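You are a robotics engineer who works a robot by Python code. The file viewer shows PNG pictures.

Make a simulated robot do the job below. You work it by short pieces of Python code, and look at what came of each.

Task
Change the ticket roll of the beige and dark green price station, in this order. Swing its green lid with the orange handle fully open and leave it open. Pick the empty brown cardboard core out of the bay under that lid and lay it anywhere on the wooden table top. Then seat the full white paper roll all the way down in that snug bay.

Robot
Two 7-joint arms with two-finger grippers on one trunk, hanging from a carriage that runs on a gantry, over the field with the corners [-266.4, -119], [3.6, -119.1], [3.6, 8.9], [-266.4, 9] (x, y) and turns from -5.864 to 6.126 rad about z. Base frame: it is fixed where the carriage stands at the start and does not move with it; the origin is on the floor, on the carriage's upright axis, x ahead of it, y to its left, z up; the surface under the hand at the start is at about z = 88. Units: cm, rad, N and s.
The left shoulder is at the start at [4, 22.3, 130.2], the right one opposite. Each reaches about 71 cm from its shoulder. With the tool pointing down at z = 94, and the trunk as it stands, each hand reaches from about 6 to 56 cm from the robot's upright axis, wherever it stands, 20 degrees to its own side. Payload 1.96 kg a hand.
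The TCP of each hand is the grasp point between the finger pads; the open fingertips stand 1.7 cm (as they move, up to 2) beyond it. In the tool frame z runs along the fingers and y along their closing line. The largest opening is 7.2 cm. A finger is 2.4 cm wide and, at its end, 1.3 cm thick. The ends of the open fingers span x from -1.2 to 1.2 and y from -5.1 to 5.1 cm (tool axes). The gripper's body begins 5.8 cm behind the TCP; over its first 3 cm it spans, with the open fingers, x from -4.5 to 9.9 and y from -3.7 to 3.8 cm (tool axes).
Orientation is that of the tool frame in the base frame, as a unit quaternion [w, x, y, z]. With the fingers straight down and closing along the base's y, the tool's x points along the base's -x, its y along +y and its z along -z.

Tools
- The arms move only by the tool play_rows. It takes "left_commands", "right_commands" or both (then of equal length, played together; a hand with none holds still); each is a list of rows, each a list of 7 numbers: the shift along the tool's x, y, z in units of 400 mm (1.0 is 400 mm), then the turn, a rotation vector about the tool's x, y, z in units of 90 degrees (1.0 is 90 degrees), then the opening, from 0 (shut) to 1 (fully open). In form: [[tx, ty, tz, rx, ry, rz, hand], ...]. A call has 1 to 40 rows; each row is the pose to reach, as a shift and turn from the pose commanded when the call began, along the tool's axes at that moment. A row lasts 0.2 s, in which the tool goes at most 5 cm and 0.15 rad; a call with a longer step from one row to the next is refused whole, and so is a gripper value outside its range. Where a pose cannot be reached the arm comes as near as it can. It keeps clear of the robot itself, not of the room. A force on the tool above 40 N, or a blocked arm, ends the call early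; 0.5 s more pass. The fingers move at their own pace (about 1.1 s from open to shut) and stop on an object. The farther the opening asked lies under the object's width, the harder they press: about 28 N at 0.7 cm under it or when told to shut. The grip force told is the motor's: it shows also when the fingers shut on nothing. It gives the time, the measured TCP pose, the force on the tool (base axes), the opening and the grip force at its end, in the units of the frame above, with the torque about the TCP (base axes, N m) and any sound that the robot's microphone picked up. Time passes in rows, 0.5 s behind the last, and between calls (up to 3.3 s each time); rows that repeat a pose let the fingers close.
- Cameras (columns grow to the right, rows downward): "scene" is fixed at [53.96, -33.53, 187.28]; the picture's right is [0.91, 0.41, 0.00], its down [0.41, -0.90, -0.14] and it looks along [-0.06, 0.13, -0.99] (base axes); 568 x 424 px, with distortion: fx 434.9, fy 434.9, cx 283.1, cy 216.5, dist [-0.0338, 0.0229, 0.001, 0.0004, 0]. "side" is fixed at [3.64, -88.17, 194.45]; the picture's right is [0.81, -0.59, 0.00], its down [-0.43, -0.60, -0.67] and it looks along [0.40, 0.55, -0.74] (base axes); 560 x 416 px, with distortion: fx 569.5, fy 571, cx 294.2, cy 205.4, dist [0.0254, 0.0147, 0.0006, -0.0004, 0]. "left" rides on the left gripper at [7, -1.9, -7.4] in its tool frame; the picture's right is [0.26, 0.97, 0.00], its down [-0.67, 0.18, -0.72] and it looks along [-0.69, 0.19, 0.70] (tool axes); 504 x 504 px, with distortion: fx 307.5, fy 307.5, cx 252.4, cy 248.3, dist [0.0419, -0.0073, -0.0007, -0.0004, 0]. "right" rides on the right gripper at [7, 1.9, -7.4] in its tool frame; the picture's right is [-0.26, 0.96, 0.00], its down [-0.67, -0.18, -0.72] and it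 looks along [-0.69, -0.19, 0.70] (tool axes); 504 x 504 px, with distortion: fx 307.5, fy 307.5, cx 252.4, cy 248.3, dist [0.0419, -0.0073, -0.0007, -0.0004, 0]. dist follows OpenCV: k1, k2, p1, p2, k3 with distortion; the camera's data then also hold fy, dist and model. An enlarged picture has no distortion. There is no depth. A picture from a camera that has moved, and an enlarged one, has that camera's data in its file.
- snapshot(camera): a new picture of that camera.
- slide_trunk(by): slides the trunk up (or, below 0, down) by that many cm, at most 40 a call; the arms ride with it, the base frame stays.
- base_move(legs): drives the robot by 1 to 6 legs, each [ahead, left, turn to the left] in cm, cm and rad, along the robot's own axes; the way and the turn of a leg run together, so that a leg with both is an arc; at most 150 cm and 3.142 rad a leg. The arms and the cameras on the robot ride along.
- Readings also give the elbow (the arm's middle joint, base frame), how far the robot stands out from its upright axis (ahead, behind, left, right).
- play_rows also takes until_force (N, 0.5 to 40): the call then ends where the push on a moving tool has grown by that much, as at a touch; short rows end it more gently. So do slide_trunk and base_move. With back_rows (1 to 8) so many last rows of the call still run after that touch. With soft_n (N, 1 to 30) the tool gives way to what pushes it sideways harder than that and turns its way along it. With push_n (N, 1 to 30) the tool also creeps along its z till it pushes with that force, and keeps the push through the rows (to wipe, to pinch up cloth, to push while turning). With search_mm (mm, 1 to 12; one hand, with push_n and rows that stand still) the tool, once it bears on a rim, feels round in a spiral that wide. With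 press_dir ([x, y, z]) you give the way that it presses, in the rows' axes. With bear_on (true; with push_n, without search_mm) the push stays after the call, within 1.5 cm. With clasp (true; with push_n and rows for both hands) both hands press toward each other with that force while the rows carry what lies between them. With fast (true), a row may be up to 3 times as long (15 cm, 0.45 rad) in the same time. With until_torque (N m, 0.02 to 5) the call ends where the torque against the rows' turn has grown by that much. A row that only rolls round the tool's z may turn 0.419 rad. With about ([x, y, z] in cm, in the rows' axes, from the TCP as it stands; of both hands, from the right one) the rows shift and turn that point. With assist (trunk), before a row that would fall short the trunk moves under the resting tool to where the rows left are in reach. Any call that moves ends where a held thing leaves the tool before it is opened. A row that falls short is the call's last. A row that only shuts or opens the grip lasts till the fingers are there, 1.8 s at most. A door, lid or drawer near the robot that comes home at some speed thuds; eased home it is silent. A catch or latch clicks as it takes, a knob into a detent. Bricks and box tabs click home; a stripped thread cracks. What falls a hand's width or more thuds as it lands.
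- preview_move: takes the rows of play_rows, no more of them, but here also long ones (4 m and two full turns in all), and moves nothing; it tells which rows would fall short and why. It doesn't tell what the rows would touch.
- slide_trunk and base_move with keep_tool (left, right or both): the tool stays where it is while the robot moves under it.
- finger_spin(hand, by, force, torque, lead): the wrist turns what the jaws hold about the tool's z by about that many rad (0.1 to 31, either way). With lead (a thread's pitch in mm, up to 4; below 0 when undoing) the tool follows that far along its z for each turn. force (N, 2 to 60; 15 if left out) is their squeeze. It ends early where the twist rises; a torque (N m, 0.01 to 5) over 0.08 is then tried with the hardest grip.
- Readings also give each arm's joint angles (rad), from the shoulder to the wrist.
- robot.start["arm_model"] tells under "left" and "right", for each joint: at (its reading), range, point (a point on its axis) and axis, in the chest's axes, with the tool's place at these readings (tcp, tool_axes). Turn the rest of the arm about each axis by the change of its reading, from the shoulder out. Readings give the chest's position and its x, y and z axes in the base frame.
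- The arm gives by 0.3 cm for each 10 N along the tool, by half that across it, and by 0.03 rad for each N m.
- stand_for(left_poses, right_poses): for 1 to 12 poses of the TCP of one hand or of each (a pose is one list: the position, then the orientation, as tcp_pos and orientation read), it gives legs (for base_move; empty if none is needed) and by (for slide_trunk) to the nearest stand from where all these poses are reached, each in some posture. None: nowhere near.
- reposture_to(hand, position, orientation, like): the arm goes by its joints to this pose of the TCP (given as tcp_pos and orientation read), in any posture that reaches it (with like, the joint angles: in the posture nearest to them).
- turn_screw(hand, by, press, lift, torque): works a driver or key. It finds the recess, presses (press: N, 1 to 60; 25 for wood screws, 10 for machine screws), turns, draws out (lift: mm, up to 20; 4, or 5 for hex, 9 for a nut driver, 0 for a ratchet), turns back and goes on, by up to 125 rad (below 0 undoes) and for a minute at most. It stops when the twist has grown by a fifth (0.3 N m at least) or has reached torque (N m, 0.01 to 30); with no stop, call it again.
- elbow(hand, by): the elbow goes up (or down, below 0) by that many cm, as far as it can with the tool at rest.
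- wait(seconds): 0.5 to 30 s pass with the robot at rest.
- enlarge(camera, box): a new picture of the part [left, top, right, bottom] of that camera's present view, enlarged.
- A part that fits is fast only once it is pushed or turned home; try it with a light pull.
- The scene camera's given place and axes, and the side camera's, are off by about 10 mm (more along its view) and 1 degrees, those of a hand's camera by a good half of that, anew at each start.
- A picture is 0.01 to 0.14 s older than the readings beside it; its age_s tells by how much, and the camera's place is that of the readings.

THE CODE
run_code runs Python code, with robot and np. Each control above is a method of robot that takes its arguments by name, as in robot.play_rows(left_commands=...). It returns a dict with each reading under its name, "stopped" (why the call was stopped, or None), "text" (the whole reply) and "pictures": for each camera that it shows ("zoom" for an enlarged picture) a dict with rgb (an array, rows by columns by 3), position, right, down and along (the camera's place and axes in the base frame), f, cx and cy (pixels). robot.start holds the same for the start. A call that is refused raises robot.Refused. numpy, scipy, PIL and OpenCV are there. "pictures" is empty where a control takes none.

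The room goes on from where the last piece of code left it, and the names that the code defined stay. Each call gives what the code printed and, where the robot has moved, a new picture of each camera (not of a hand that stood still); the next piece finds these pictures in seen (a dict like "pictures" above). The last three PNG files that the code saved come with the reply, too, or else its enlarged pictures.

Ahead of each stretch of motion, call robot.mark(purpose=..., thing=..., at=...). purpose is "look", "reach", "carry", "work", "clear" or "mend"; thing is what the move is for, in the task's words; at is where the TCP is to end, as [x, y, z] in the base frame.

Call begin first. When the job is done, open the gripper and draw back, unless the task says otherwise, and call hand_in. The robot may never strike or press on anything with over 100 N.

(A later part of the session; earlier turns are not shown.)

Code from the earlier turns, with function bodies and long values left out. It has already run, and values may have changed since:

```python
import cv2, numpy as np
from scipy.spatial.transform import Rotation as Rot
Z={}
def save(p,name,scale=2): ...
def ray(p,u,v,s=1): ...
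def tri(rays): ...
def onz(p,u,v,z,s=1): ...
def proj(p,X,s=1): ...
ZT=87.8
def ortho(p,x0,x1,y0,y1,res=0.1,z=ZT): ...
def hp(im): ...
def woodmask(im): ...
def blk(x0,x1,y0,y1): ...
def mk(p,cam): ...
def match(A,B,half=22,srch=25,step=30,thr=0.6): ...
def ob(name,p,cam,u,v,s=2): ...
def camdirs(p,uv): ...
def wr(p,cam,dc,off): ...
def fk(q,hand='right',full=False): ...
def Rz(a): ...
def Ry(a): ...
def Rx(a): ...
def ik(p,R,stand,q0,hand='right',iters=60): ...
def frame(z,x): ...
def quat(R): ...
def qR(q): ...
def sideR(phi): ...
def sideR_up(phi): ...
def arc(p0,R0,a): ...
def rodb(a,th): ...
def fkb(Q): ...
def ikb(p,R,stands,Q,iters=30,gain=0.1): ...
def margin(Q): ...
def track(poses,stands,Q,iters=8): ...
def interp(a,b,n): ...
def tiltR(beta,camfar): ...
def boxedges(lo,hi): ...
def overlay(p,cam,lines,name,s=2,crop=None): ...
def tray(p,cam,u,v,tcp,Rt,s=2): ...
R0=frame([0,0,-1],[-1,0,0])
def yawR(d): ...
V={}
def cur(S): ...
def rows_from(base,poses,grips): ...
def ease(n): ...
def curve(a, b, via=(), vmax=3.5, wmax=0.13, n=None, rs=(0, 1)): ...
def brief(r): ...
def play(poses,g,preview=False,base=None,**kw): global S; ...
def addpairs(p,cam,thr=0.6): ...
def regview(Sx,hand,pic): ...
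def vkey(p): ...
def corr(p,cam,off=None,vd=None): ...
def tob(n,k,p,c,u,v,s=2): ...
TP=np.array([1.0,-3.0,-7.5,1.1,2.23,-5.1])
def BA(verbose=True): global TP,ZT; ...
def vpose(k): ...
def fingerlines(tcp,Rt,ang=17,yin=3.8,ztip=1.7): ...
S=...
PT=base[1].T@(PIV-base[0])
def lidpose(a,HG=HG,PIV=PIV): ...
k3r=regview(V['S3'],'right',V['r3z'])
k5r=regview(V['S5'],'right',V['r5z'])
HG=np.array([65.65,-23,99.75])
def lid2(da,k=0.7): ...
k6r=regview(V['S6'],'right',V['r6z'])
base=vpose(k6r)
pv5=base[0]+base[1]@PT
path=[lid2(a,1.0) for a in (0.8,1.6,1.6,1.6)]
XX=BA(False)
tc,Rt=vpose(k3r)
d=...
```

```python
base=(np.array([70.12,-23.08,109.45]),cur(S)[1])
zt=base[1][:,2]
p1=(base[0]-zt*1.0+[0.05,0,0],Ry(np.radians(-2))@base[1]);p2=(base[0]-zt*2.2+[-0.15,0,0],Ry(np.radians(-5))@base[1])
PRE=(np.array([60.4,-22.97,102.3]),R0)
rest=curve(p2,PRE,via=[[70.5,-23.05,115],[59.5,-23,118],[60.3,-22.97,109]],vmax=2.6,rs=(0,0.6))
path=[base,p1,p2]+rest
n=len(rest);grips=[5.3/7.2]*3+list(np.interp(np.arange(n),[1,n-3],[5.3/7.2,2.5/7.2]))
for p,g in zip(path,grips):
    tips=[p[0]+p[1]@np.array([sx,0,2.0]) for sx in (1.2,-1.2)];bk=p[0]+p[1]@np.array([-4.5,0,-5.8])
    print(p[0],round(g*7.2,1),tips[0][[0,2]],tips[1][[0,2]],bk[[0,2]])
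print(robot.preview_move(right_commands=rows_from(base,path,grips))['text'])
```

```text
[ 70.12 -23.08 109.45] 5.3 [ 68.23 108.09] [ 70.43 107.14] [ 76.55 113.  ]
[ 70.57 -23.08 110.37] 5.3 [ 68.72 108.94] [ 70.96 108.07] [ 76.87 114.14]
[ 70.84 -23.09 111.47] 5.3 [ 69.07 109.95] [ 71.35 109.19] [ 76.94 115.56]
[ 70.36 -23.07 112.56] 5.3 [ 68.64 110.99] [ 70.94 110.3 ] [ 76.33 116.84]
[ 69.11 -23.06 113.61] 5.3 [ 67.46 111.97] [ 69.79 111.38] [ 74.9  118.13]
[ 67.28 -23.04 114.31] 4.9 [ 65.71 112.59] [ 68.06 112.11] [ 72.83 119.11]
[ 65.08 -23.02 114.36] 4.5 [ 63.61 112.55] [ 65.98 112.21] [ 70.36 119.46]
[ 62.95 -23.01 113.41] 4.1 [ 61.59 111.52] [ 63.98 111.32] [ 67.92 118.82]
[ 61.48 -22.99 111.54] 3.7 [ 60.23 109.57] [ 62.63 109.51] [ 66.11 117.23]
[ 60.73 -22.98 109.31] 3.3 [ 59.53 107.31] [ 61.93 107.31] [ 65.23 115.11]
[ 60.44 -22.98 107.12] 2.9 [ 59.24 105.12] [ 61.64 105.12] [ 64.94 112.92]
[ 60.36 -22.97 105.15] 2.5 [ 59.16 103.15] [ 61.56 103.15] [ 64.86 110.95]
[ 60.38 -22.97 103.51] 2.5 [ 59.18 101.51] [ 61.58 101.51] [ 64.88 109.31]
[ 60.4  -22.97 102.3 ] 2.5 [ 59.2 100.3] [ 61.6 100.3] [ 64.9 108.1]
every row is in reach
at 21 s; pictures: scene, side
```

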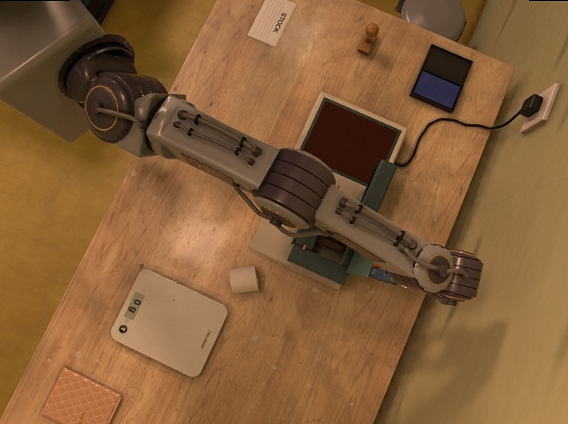

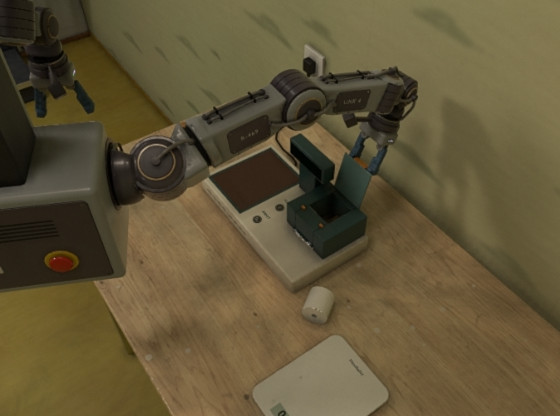

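```python
robot.mark(purpose='clear',thing='orange handle of the green lid',at=list(map(float,p2[0])))
play(path[:3],grips[:3],base=base)
robot.mark(purpose='reach',thing='empty brown cardboard core',at=list(map(float,PRE[0])))
play(path[3:],grips[3:],base=p2)
V['S8']=S
V['r8']=robot.snapshot(camera='right')['pictures']['right']
V['r8z']=robot.enlarge(camera='right',box=[100,90,420,410])['pictures']['zoom'];save(V['r8z'],'a.png')
V['sd_f8']=robot.enlarge(camera='side',box=[275,150,395,250])['pictures']['zoom'];save(V['sd_f8'],'b.png')
```

```text
stopped None
  t 23.8
  right_tcp_pos [70.83, -22.99, 111.2]
  right_orientation [-0.16, 0.0, 0.987, 0.001]
  right_contact_force [0.5, 0.5, 0.1]
  right_wrist_torque [-0.02, 0.0, 0.02]
  right_gripper_width 5.26
  right_grasp_force 0.1
  right_joint angles [2.299, 1.042, -0.716, 0.764, -0.319, -1.464, 0.232]
  right_elbow [50.61, -22.99, 136.44]
  chest position [3.21, -15.04, 130.28]
  ["right joints allow a turn about the tool's z of: [3.84, -3.84]"]
stopped None
  t 26.5
  right_tcp_pos [60.3, -22.96, 102.32]
  right_orientation [-0.001, -0.003, 1.0, 0.0]
  right_contact_force [0.5, -0.9, -0.2]
  right_wrist_torque [-0.02, 0.02, 0.03]
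  right_gripper_width 2.42
  right_grasp_force 0.0
  right_joint angles [2.375, 0.679, -1.018, 1.824, -0.386, -0.365, 0.127]
  right_elbow [47.7, -17.0, 142.69]
  chest position [3.37, -14.99, 130.19]
  ["right joints allow a turn about the tool's z of: [3.142, -3.491]"]
at 27 s; pictures: scene, right, side, a.png, b.png
```

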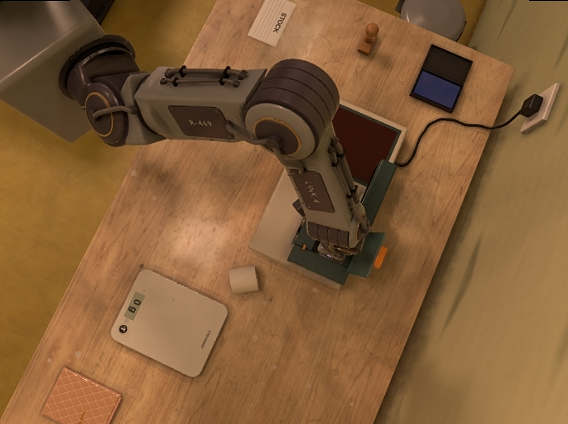

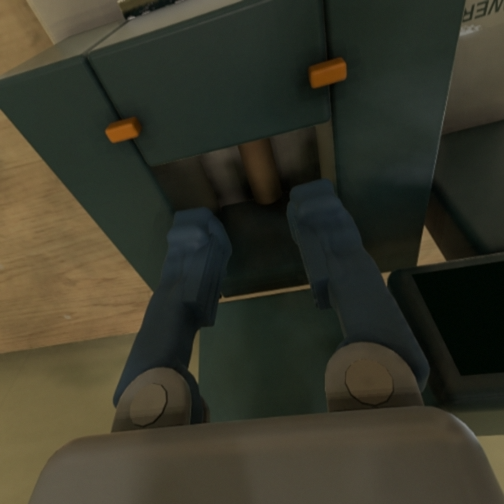

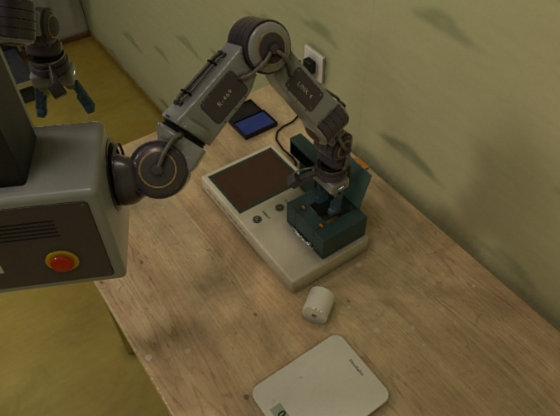

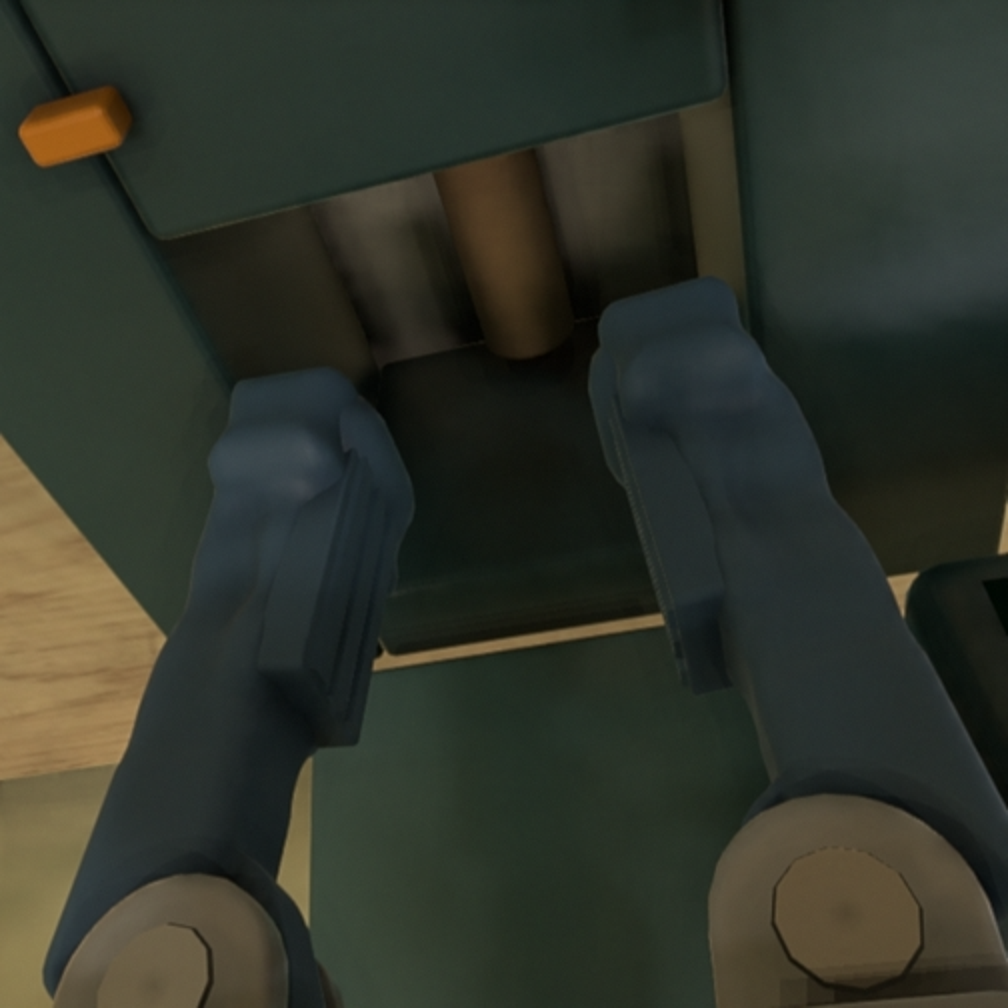

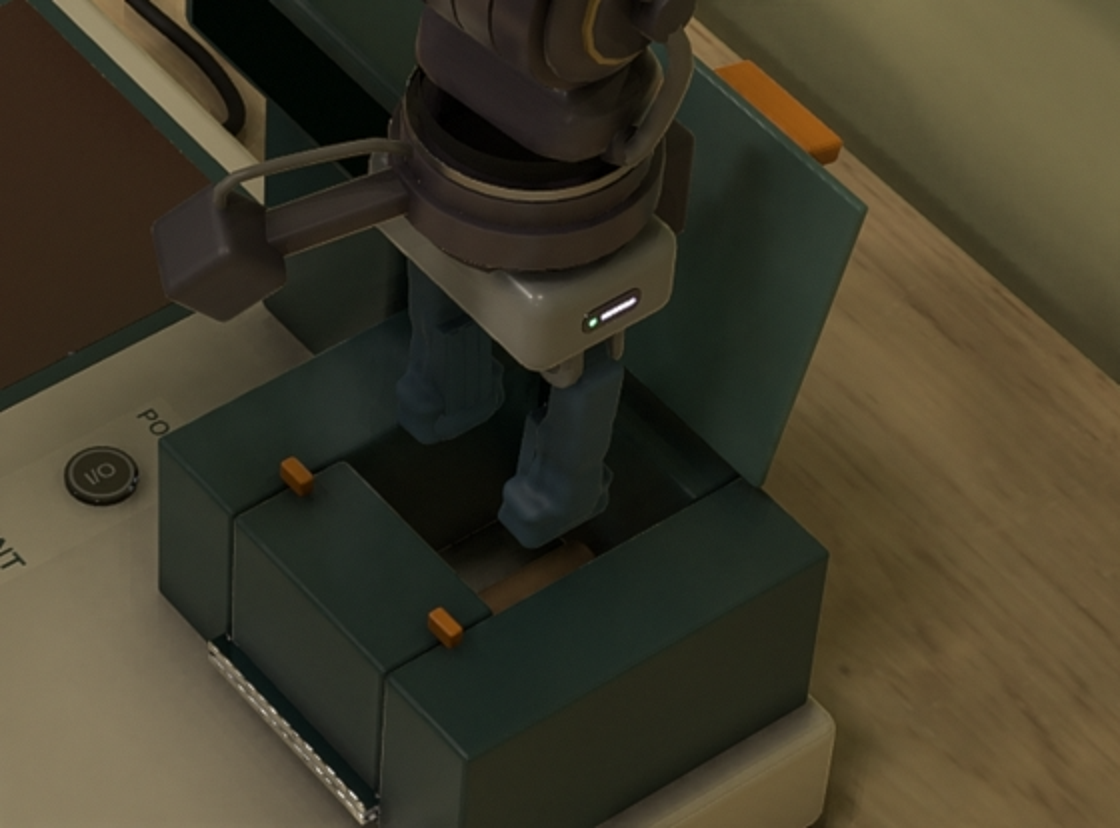

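```python
k8r=regview(V['S8'],'right',V['r8z']);tob('led',k8r,V['sd_f8'],'side',593,322)
ob('bayFR',V['r8z'],'right',160,240);ob('bayFL',V['r8z'],'right',727,93);ob('floorBR',V['r8z'],'right',378,368);ob('smFR',V['r8'],'right',87,53,1);ob('smBR',V['r8z'],'right',384,654)
ob('l6TR',V['sd_f8'],'side',864,209);ob('l6BR',V['sd_f8'],'side',760,485)
XX=BA(False)
for k in ('bayFR','bayFL','bayBR','bayBL','floorBL','floorBR','l6TR','smBR'):print(k,XX[k])
tc,Rt=vpose(k8r);print(tc,np.degrees(Rot.from_matrix(Rt@R0.T).as_rotvec()),TP)
q=corr(V['r8z'],'right')
print('core edges',[onz(q,*uv,94.05,2) for uv in [(436,172),(537,150),(486,345),(574,322)]])
print('rim',[onz(q,*uv,99.4,2) for uv in [(160,240),(225,385),(727,93),(748,310)]])
for uv,xx in [((603,315),1.1),((735,290),1.1),((340,375),1.1),((232,388),1.1),((832,500),0.7),((905,620),0.7),((1000,790),0.7),((190,600),0.7),((135,740),0.7),((50,960),0.7)]:
    o,d=tray(V['r8z'],'right',*uv,tc,Rt);print(o+d*(xx-o[0])/d[0])
```

```text
bayFR (array([ 57.39, -26.28,  99.4 ]), array([0.02, 0.04, 0.02, 0.04]))
bayFL (array([ 57.39, -19.64,  99.35]), array([0.08, 0.05, 0.05, 0.  ]))
bayBR (array([ 64.34, -26.28,  99.39]), array([0.02, 0.02, 0.04, 0.03]))
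bayBL (array([ 64.27, -19.66,  99.58]), array([0.06, 0.08, 0.01]))
floorBL (array([ 64.26, -19.63,  93.23]), array([0.02, 0.  , 0.02]))
floorBR (array([ 64.28, -26.37,  93.28]), array([0.05, 0.05, 0.  ]))
l6TR (array([ 67.91, -27.38, 109.38]), array([0.04, 0.01, 0.05]))
smBR (array([ 66.01, -26.35,  99.45]), array([0.04, 0.03, 0.04]))
[ 60.3  -22.96 102.32] [0.   0.09 0.39] [ 0.67 -3.64 -7.18  0.84  2.55 -5.05]
core edges [array([ 60.  , -23.8 ,  94.05]), array([ 60.06, -22.05,  94.05]), array([ 63.74, -23.88,  94.05]), array([ 63.64, -22.1 ,  94.05])]
rim [array([ 57.43, -26.3 ,  99.4 ]), array([ 59.64, -26.5 ,  99.4 ]), array([ 57.37, -19.64,  99.4 ]), array([ 60.22, -19.61,  99.4 ])]
[1.1  1.6  2.01]
[1.1  3.1  1.94]
[ 1.1  -1.63  1.98]
[ 1.1 -3.1  2.2]
[ 0.7   3.4  -1.07]
[ 0.7   3.63 -2.51]
[ 0.7   3.81 -4.05]
[ 0.7  -3.19 -0.86]
[ 0.7  -3.39 -2.52]
[ 0.7  -3.63 -4.5 ]
at 27 s; pictures: none, as the robot has not moved
```

```python
base=vpose(k8r)
GC=(np.array([60.4,-22.97,95.6]),R0)
path=[(np.array([60.4,-22.97,z]),R0) for z in (101.3,100.2,99.1,98.3,97.7,97.2,96.8,96.4,96.1,95.8,95.6)]
robot.mark(purpose='reach',thing='empty brown cardboard core',at=list(map(float,GC[0])))
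play(path,2.5/7.2,base=base,until_force=4)
V['S9']=S
V['r9z']=robot.enlarge(camera='right',box=[80,70,440,430])['pictures']['zoom'];save(V['r9z'],'a.png')
V['sd_f9']=robot.enlarge(camera='side',box=[275,160,395,260])['pictures']['zoom'];save(V['sd_f9'],'b.png')
```

```text
stopped None
  t 30.0
  right_tcp_pos [60.43, -22.83, 95.51]
  right_orientation [0.002, 0.003, 1.0, 0.002]
  right_contact_force [0.1, -0.2, 0.7]
  right_wrist_torque [0.03, -0.01, 0.01]
  right_gripper_width 2.42
  right_grasp_force 0.2
  right_joint angles [2.164, 0.845, -0.796, 1.691, -0.321, -0.262, 0.136]
  right_elbow [50.05, -17.85, 137.4]
  chest position [3.37, -14.99, 130.19]
  ["right joints allow a turn about the tool's z of: [3.316, -3.665]"]
at 30 s; pictures: scene, right, side, a.png, b.png
```

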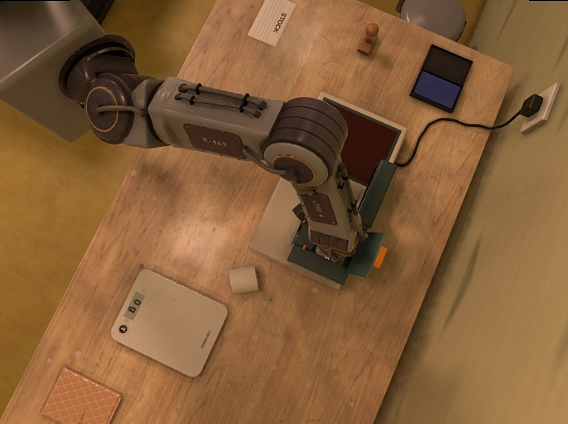

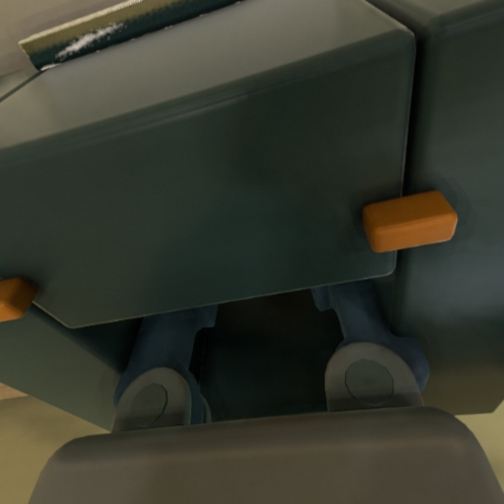

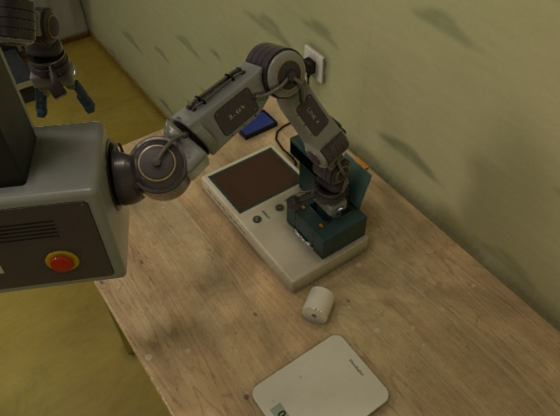

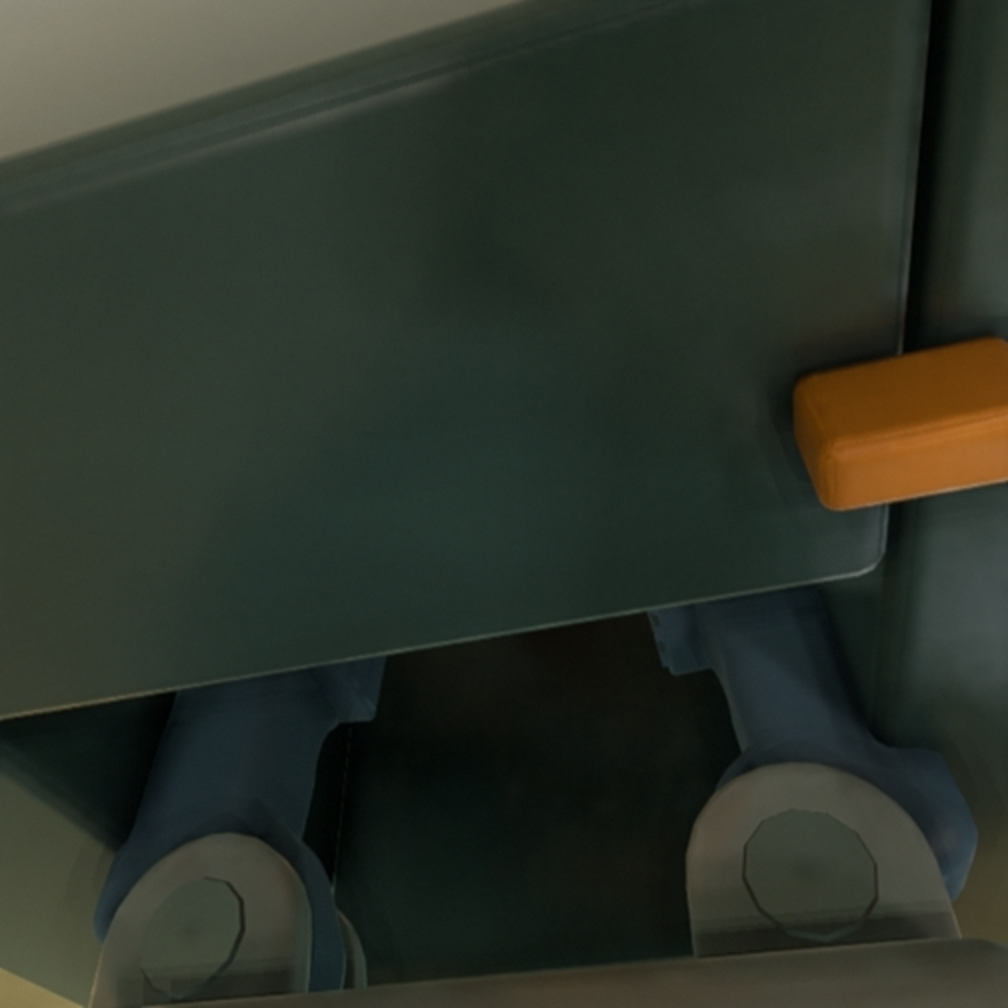

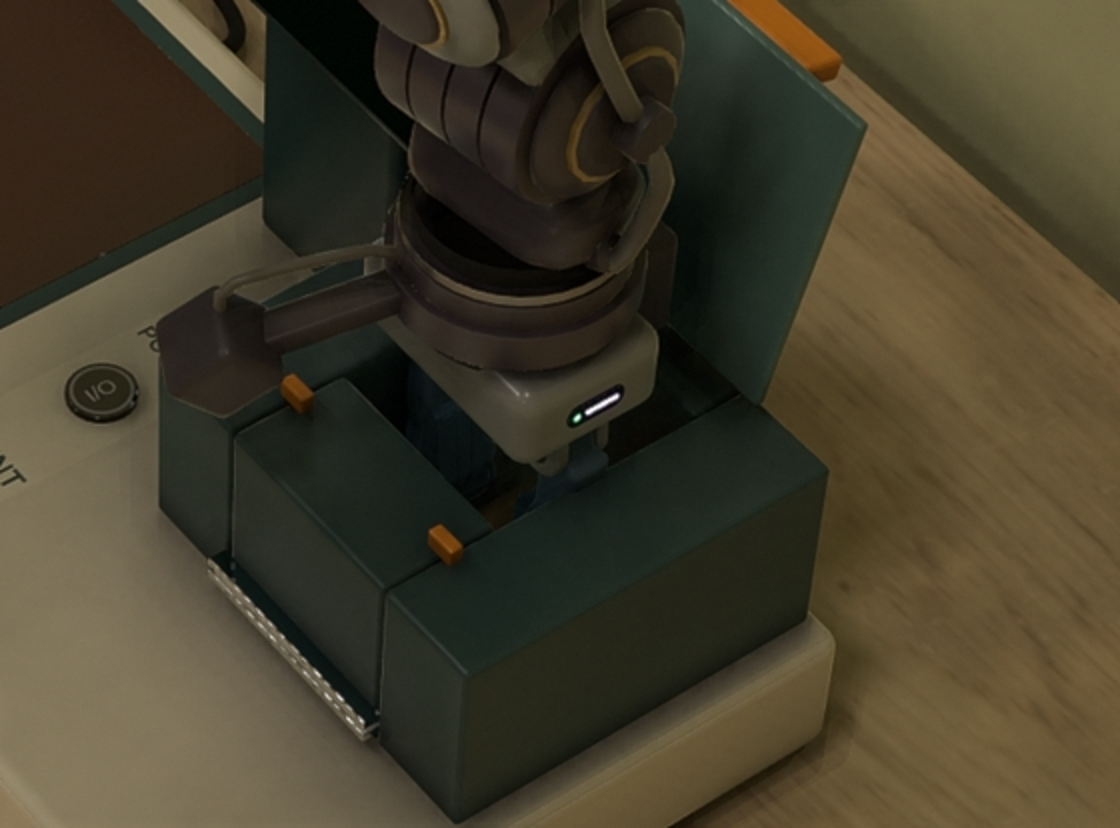

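```python
S=robot.play_rows(right_commands=[[0,0,0,0,0,0,1.25/7.2]]);brief(S)
base=(np.array([60.4,-22.95,95.57]),R0)
up=[(np.array([60.4,-22.97,z]),R0) for z in (96.2,97.3,98.8,100.6)]
PC=(np.array([57.5,-44.0,92.0]),yawR(85))
rest=curve(up[-1],PC,via=[[60.4,-22.97,110],[59,-30,108],[57.5,-44,108]],vmax=3.2,rs=(0.12,0.95),n=17)
path=up+rest
for p in path:print(p[0],np.degrees(Rot.from_matrix(p[1]@R0.T).as_rotvec())[2].round())
print(robot.preview_move(right_commands=rows_from(base,path,[1.25/7.2]*len(path)))['text'])
```

```text
stopped None
  t 31.0
  right_tcp_pos [60.43, -22.82, 95.47]
  right_orientation [0.002, 0.003, 1.0, 0.002]
  right_contact_force [-0.4, 0.1, -0.2]
  right_wrist_torque [-0.01, 0.02, 0.01]
  right_gripper_width 1.72
  right_grasp_force 12.9
  right_joint angles [2.162, 0.845, -0.794, 1.689, -0.321, -0.26, 0.136]
  right_elbow [50.05, -17.85, 137.4]
  chest position [3.37, -14.99, 130.19]
  ["right joints allow a turn about the tool's z of: [3.316, -3.665]"]
[ 60.4  -22.97  96.2 ] 0.0
[ 60.4  -22.97  97.3 ] 0.0
[ 60.4  -22.97  98.8 ] 0.0
[ 60.4  -22.97 100.6 ] 0.0
[ 60.39 -23.02 101.79] 0.0
[ 60.35 -23.26 103.28] 0.0
[ 60.22 -23.94 104.91] 1.0
[ 59.99 -25.33 106.32] 7.0
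[ 59.67 -27.35 107.12] 13.0
[ 59.32 -29.67 107.32] 20.0
[ 58.98 -32.09 107.06] 28.0
[ 58.66 -34.5  106.39] 35.0
[ 58.36 -36.8  105.36] 43.0
[ 58.1  -38.89 103.98] 50.0
[ 57.88 -40.65 102.28] 57.0
[ 57.72 -42.01 100.37] 64.0
[ 57.62 -42.95  98.38] 71.0
[ 57.55 -43.53  96.45] 77.0
[ 57.52 -43.84  94.69] 82.0
[ 57.5  -43.97  93.19] 85.0
[ 57.5 -44.   92. ] 85.0
every row is in reach
at 31 s; pictures: scene, right, side
```

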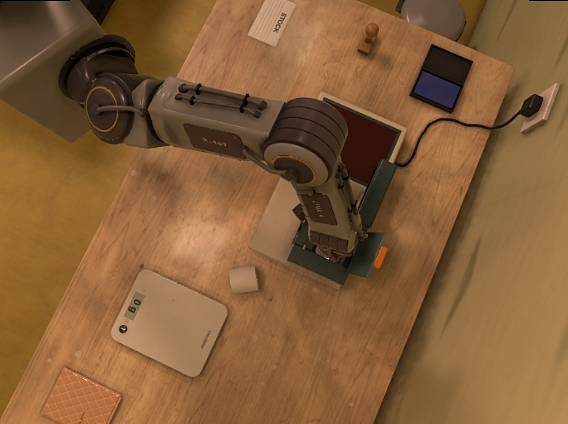

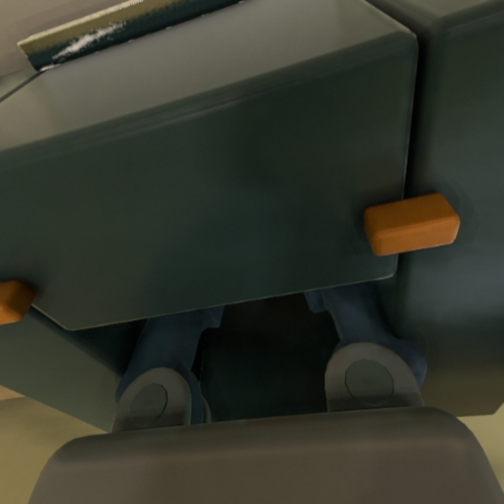

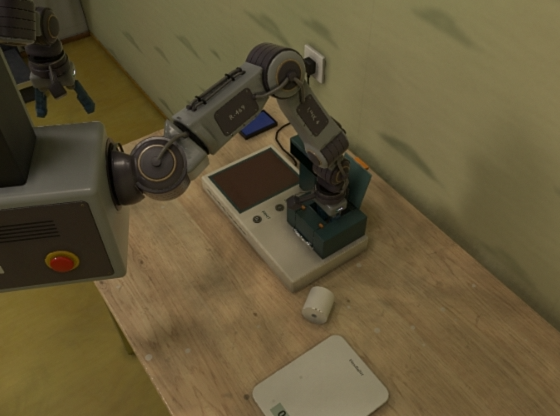

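```python
robot.mark(purpose='carry',thing='empty brown cardboard core',at=[57.5,-44.0,90.45])
play(path,1.25/7.2,base=base)
V['S10']=S
V['r10']=robot.snapshot(camera='right')['pictures']['right']
V['sd_f10']=robot.enlarge(camera='side',box=[290,220,430,340])['pictures']['zoom'];save(V['sd_f10'],'b.png')
```

```text
stopped None
  t 35.8
  right_tcp_pos [57.5, -43.89, 91.66]
  right_orientation [0.002, -0.674, 0.739, -0.002]
  right_contact_force [0.0, 0.3, -0.1]
  right_wrist_torque [0.05, -0.01, 0.02]
  right_gripper_width 1.72
  right_grasp_force 13.2
  right_joint angles [2.255, 1.382, -1.232, 1.33, -0.588, -0.314, -1.663]
  right_elbow [49.08, -31.18, 130.72]
  chest position [3.37, -14.99, 130.19]
  ["right joints allow a turn about the tool's z of: [4.712, -1.396]"]
at 36 s; pictures: scene, right, side, b.png
```

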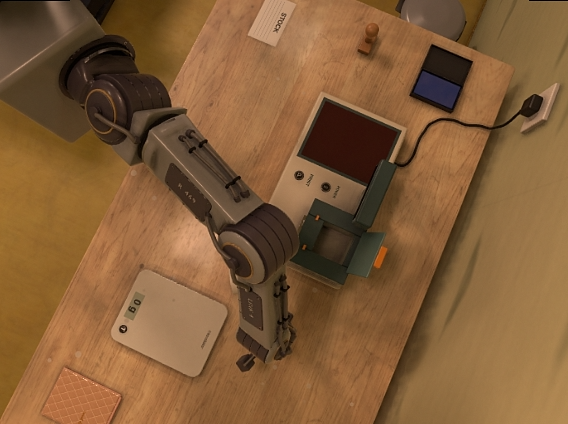

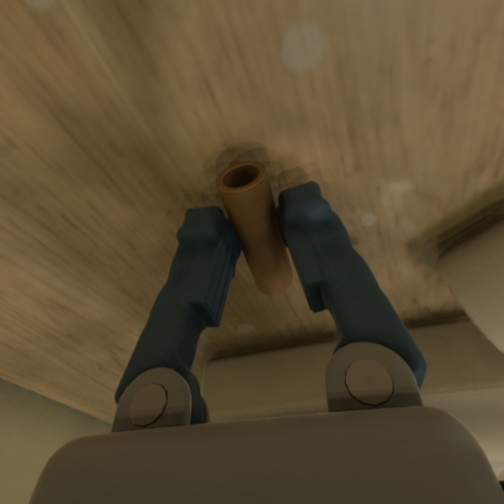

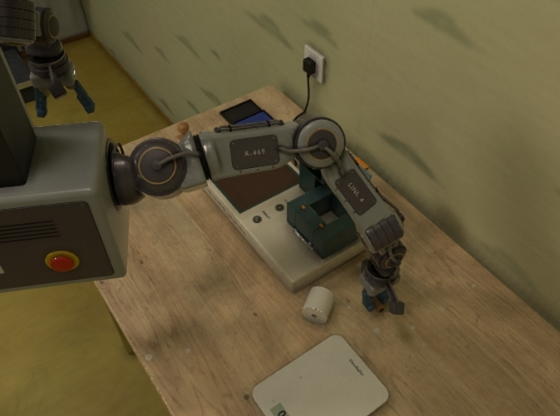

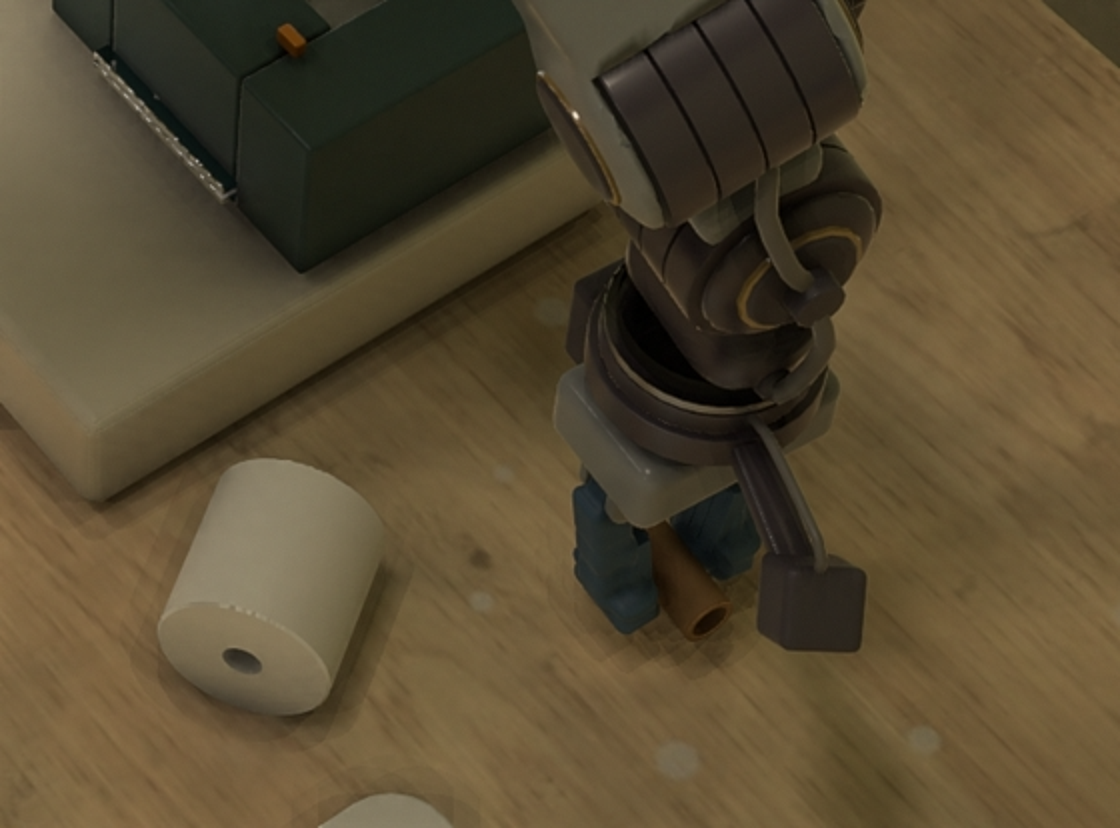

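```python
V['sc_bay']=robot.enlarge(camera='scene',box=[290,205,394,283])['pictures']['zoom']
base=(np.array([57.5,-43.95,91.85]),yawR(85))
path=[(np.array([57.5,-43.95,z]),yawR(85)) for z in (91.35,90.95,90.7,90.5,90.35,90.2,90.05)]
play(path,1.25/7.2,base=base,until_force=2.5)
save(V['sc_bay'],'a.png')
```

```text
stopped stopped in row 7 (right hand): the force on the tool changed by as much as was asked; the commanded pose now lies on the row's line, as far along as the tool got
  t 37.9
  right_tcp_pos [57.51, -43.95, 90.33]
  right_orientation [0.002, -0.674, 0.739, -0.002]
  right_contact_force [-0.5, -0.1, 0.1]
  right_wrist_torque [0.01, 0.02, 0.02]
  right_gripper_width 1.72
  right_grasp_force 13.2
  right_joint angles [2.258, 1.433, -1.176, 1.286, -0.525, -0.33, -1.693]
  right_elbow [48.91, -31.81, 130.41]
  chest position [3.37, -14.99, 130.18]
  ["right joints allow a turn about the tool's z of: [4.712, -1.396]", "stopped in row 7 (right hand): the force on the tool changed by as much as was asked; the commanded pose now lies on the row's line, as far along as the tool got"]
at 38 s; pictures: scene, right, side, a.png
```

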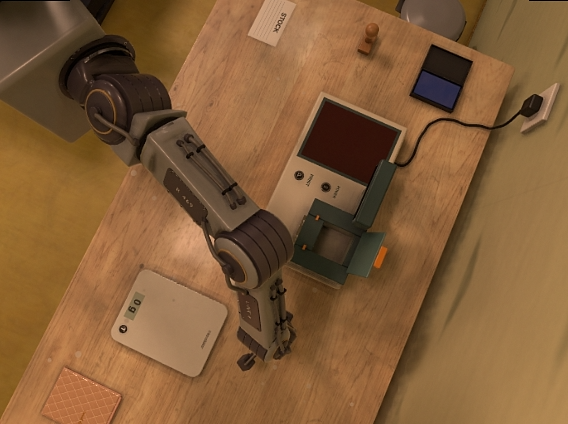

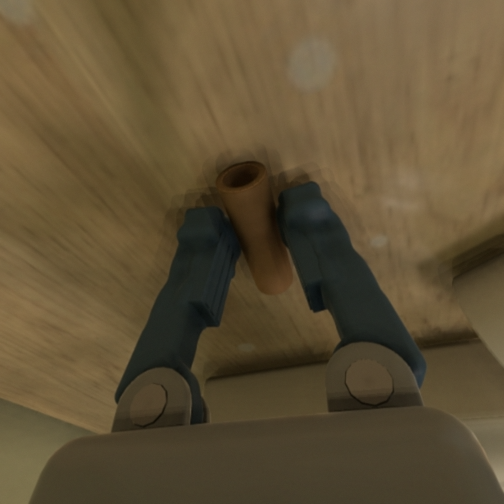

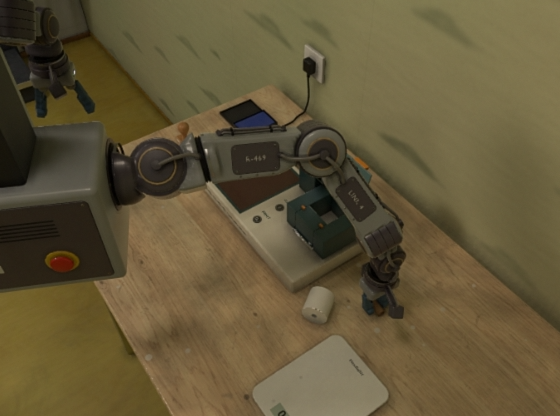

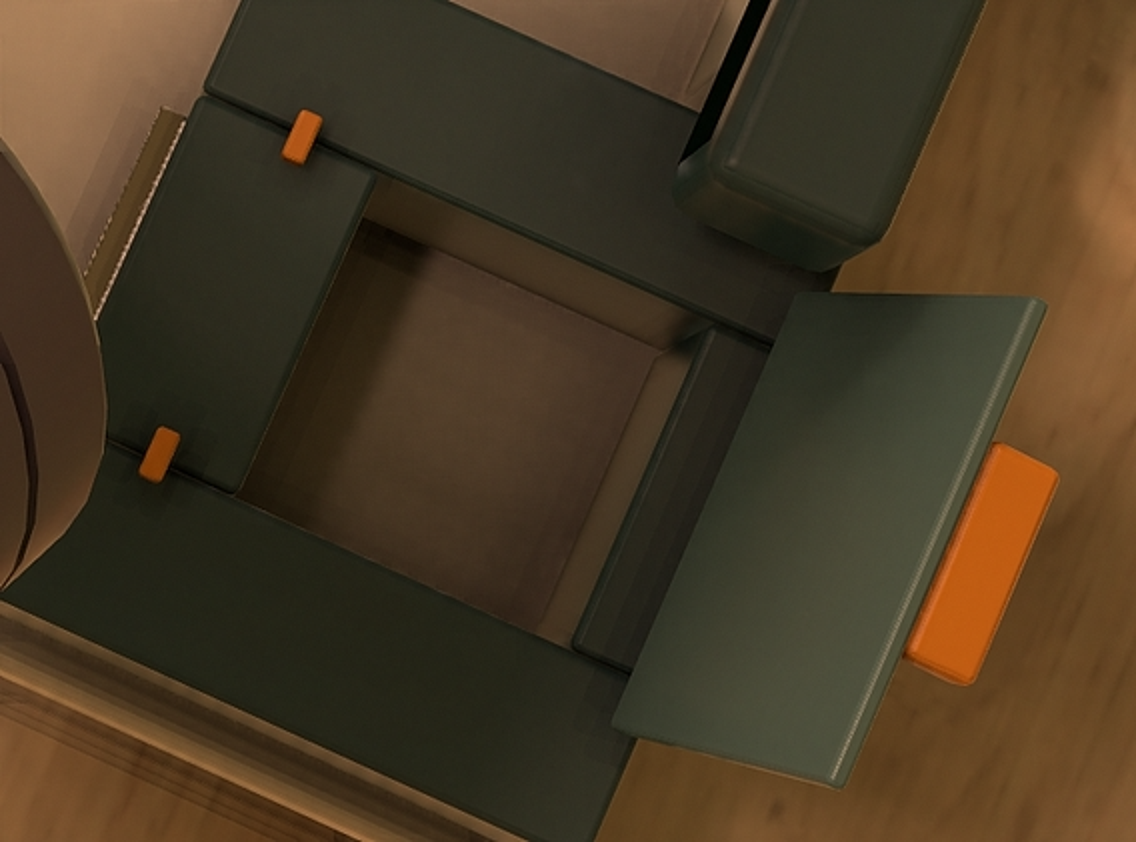

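```python
def cyl(c,ang,L,r):
    a=np.array([np.cos(np.radians(ang)),np.sin(np.radians(ang)),0]);b=np.cross([0,0,1],a);t=np.linspace(0,2*np.pi,60)
    return [np.array(c)+a*s*L/2+r*(np.outer(np.cos(t),b)+np.outer(np.sin(t),[0,0,1])) for s in(1,-1)]
RC=np.array([46.86,-37.57,ZT+2.75]);RA=32.9
L=cyl(RC,RA,5.7,2.75)
overlay(Z['sc_roll'],'scene',L,'a.png');overlay(V['sd_f10'],'side',L,'b.png',3,(150,600,750,1150));overlay(Z['r0'],'right',L,'c.png',4,(100,250,650,800))
base=cur(S)
p1=(base[0]+[0,0,0.8],base[1]);p2=(base[0]+[0,0,2.6],base[1])
PR=(np.array([RC[0],RC[1],97.2]),yawR(90+RA))
rest=curve(p2,PR,via=[[57.5,-43.9,101],[48,-38.3,103]],vmax=2.6,rs=(0.05,0.9))
path=[base,p1,p2]+rest;n=len(rest)
grips=[3.2/7.2]*3+list(np.interp(np.arange(n),[0,n-3],[3.8/7.2,1]))
for p,g in zip(path,grips):print(p[0],round(g*7.2,1))
print(robot.preview_move(right_commands=rows_from(base,path,grips))['text'])
```

```text
[ 57.51 -43.95  90.33] 3.2
[ 57.51 -43.95  91.13] 3.2
[ 57.51 -43.95  92.93] 3.2
[ 57.42 -43.89  94.25] 3.8
[ 56.97 -43.61  96.03] 4.4
[ 55.94 -43.    97.9 ] 4.9
[ 54.31 -42.02  99.45] 5.5
[ 52.28 -40.82 100.36] 6.1
[ 50.18 -39.57 100.47] 6.6
[ 48.38 -38.5   99.74] 7.2
[ 47.28 -37.83  98.43] 7.2
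[ 46.86 -37.57  97.2 ] 7.2
every row is in reach
at 38 s; pictures: scene, side, a.png, b.png, c.png
```

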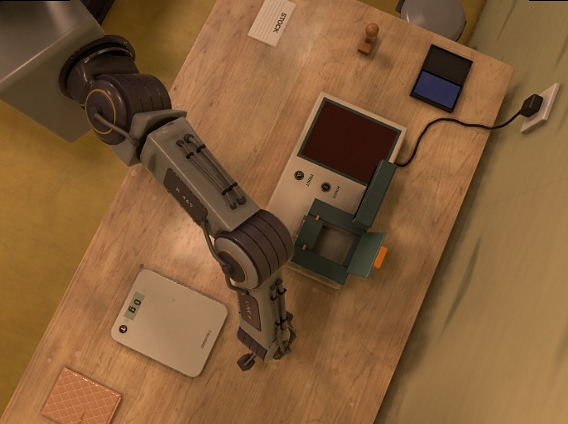

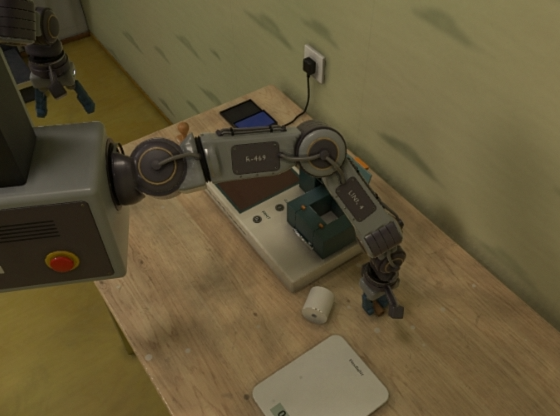

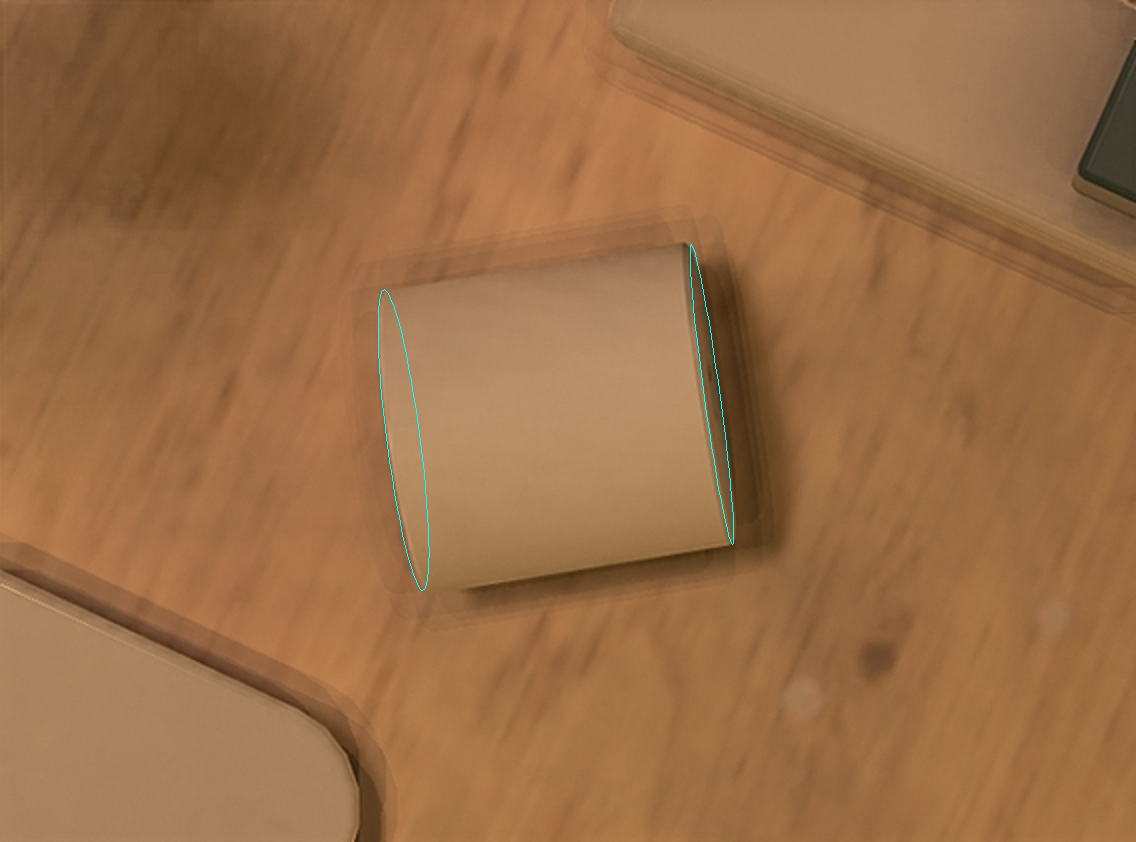

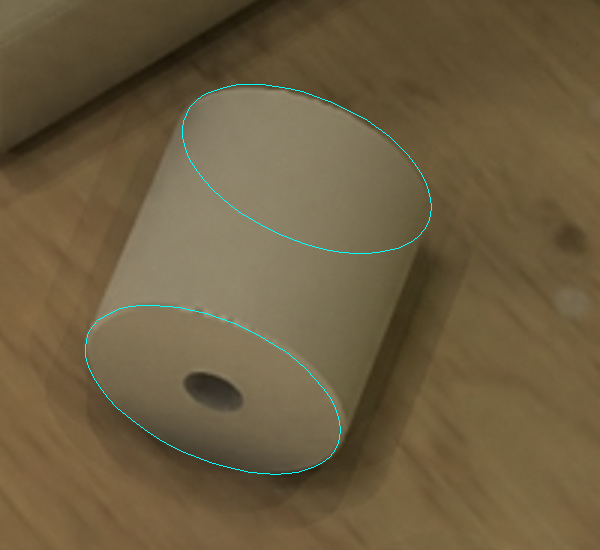

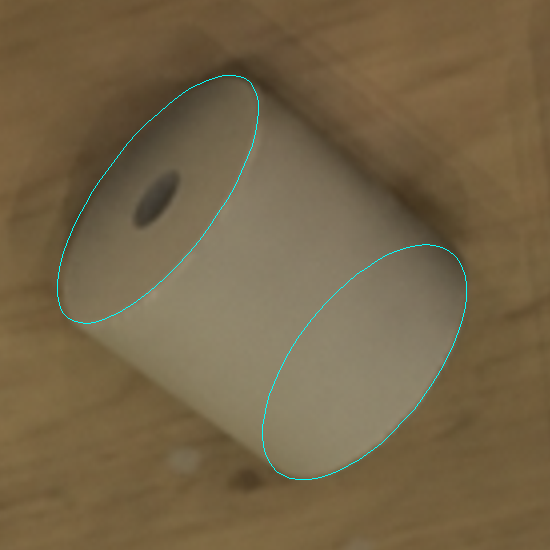

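```python
GR=(np.array([RC[0],RC[1],94.1]),yawR(90+RA))
rest=curve(p2,GR,via=[[57.5,-43.9,101],[47.5,-38,104],[RC[0],RC[1],100]],vmax=2.4,rs=(0.05,0.7));n=len(rest)
g2=list(np.interp(np.arange(n),[0,5],[3.8/7.2,1]))
for p,g in zip(rest,g2):print(p[0],round(g*7.2,1))
robot.mark(purpose='clear',thing='empty brown cardboard core',at=list(map(float,p2[0])))
play([base,p1,p2],3.2/7.2,base=base)
robot.mark(purpose='reach',thing='full white paper roll',at=list(map(float,GR[0])))
play(rest,g2,base=p2)
V['S11']=S
V['r11']=robot.snapshot(camera='right')['pictures']['right']
V['sd_f11']=robot.enlarge(camera='side',box=[270,240,410,345])['pictures']['zoom'];save(V['sd_f11'],'b.png')
k11=regview(S,'right',V['r11']);overlay(V['r11'],'right',L,'a.png')
```

```text
[ 57.44 -43.9   94.05] 3.8
[ 57.11 -43.7   95.49] 4.5
[ 56.39 -43.27  97.08] 5.2
[ 55.25 -42.59  98.61] 5.8
[ 53.73 -41.68  99.88] 6.5
[ 51.94 -40.62 100.72] 7.2
[ 50.02 -39.47 100.91] 7.2
[ 48.31 -38.45 100.11] 7.2
[ 47.33 -37.86  98.46] 7.2
[ 46.97 -37.64  96.72] 7.2
[ 46.87 -37.58  95.22] 7.2
[ 46.86 -37.57  94.1 ] 7.2
stopped None
  t 39.3
  right_tcp_pos [57.3, -43.9, 92.91]
  right_orientation [0.003, -0.673, 0.739, -0.002]
  right_contact_force [-0.3, 0.5, 0.7]
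  right_wrist_torque [0.0, 0.02, 0.01]
  right_gripper_width 3.23
  right_grasp_force 0.0
  right_joint angles [2.236, 1.34, -1.272, 1.374, -0.651, -0.293, -1.639]
  right_elbow [49.81, -30.01, 131.5]
  chest position [3.37, -14.99, 130.19]
  ["right joints allow a turn about the tool's z of: [4.712, -1.92]"]
stopped None
  t 42.3
  right_tcp_pos [47.03, -37.49, 94.14]
  right_orientation [0.0, 0.879, -0.477, -0.004]
  right_contact_force [-0.7, 0.1, 0.6]
  right_wrist_torque [0.03, -0.01, 0.0]
  right_gripper_width 7.17
  right_grasp_force 0.1
  right_joint angles [2.032, 1.094, -1.185, 1.984, -0.754, 0.089, -2.463]
  right_elbow [50.87, -24.05, 133.29]
  chest position [3.25, -14.96, 129.96]
  ["right joints allow a turn about the tool's z of: [5.585, -0.524]"]
at 42 s; pictures: scene, right, side, b.png, a.png
```

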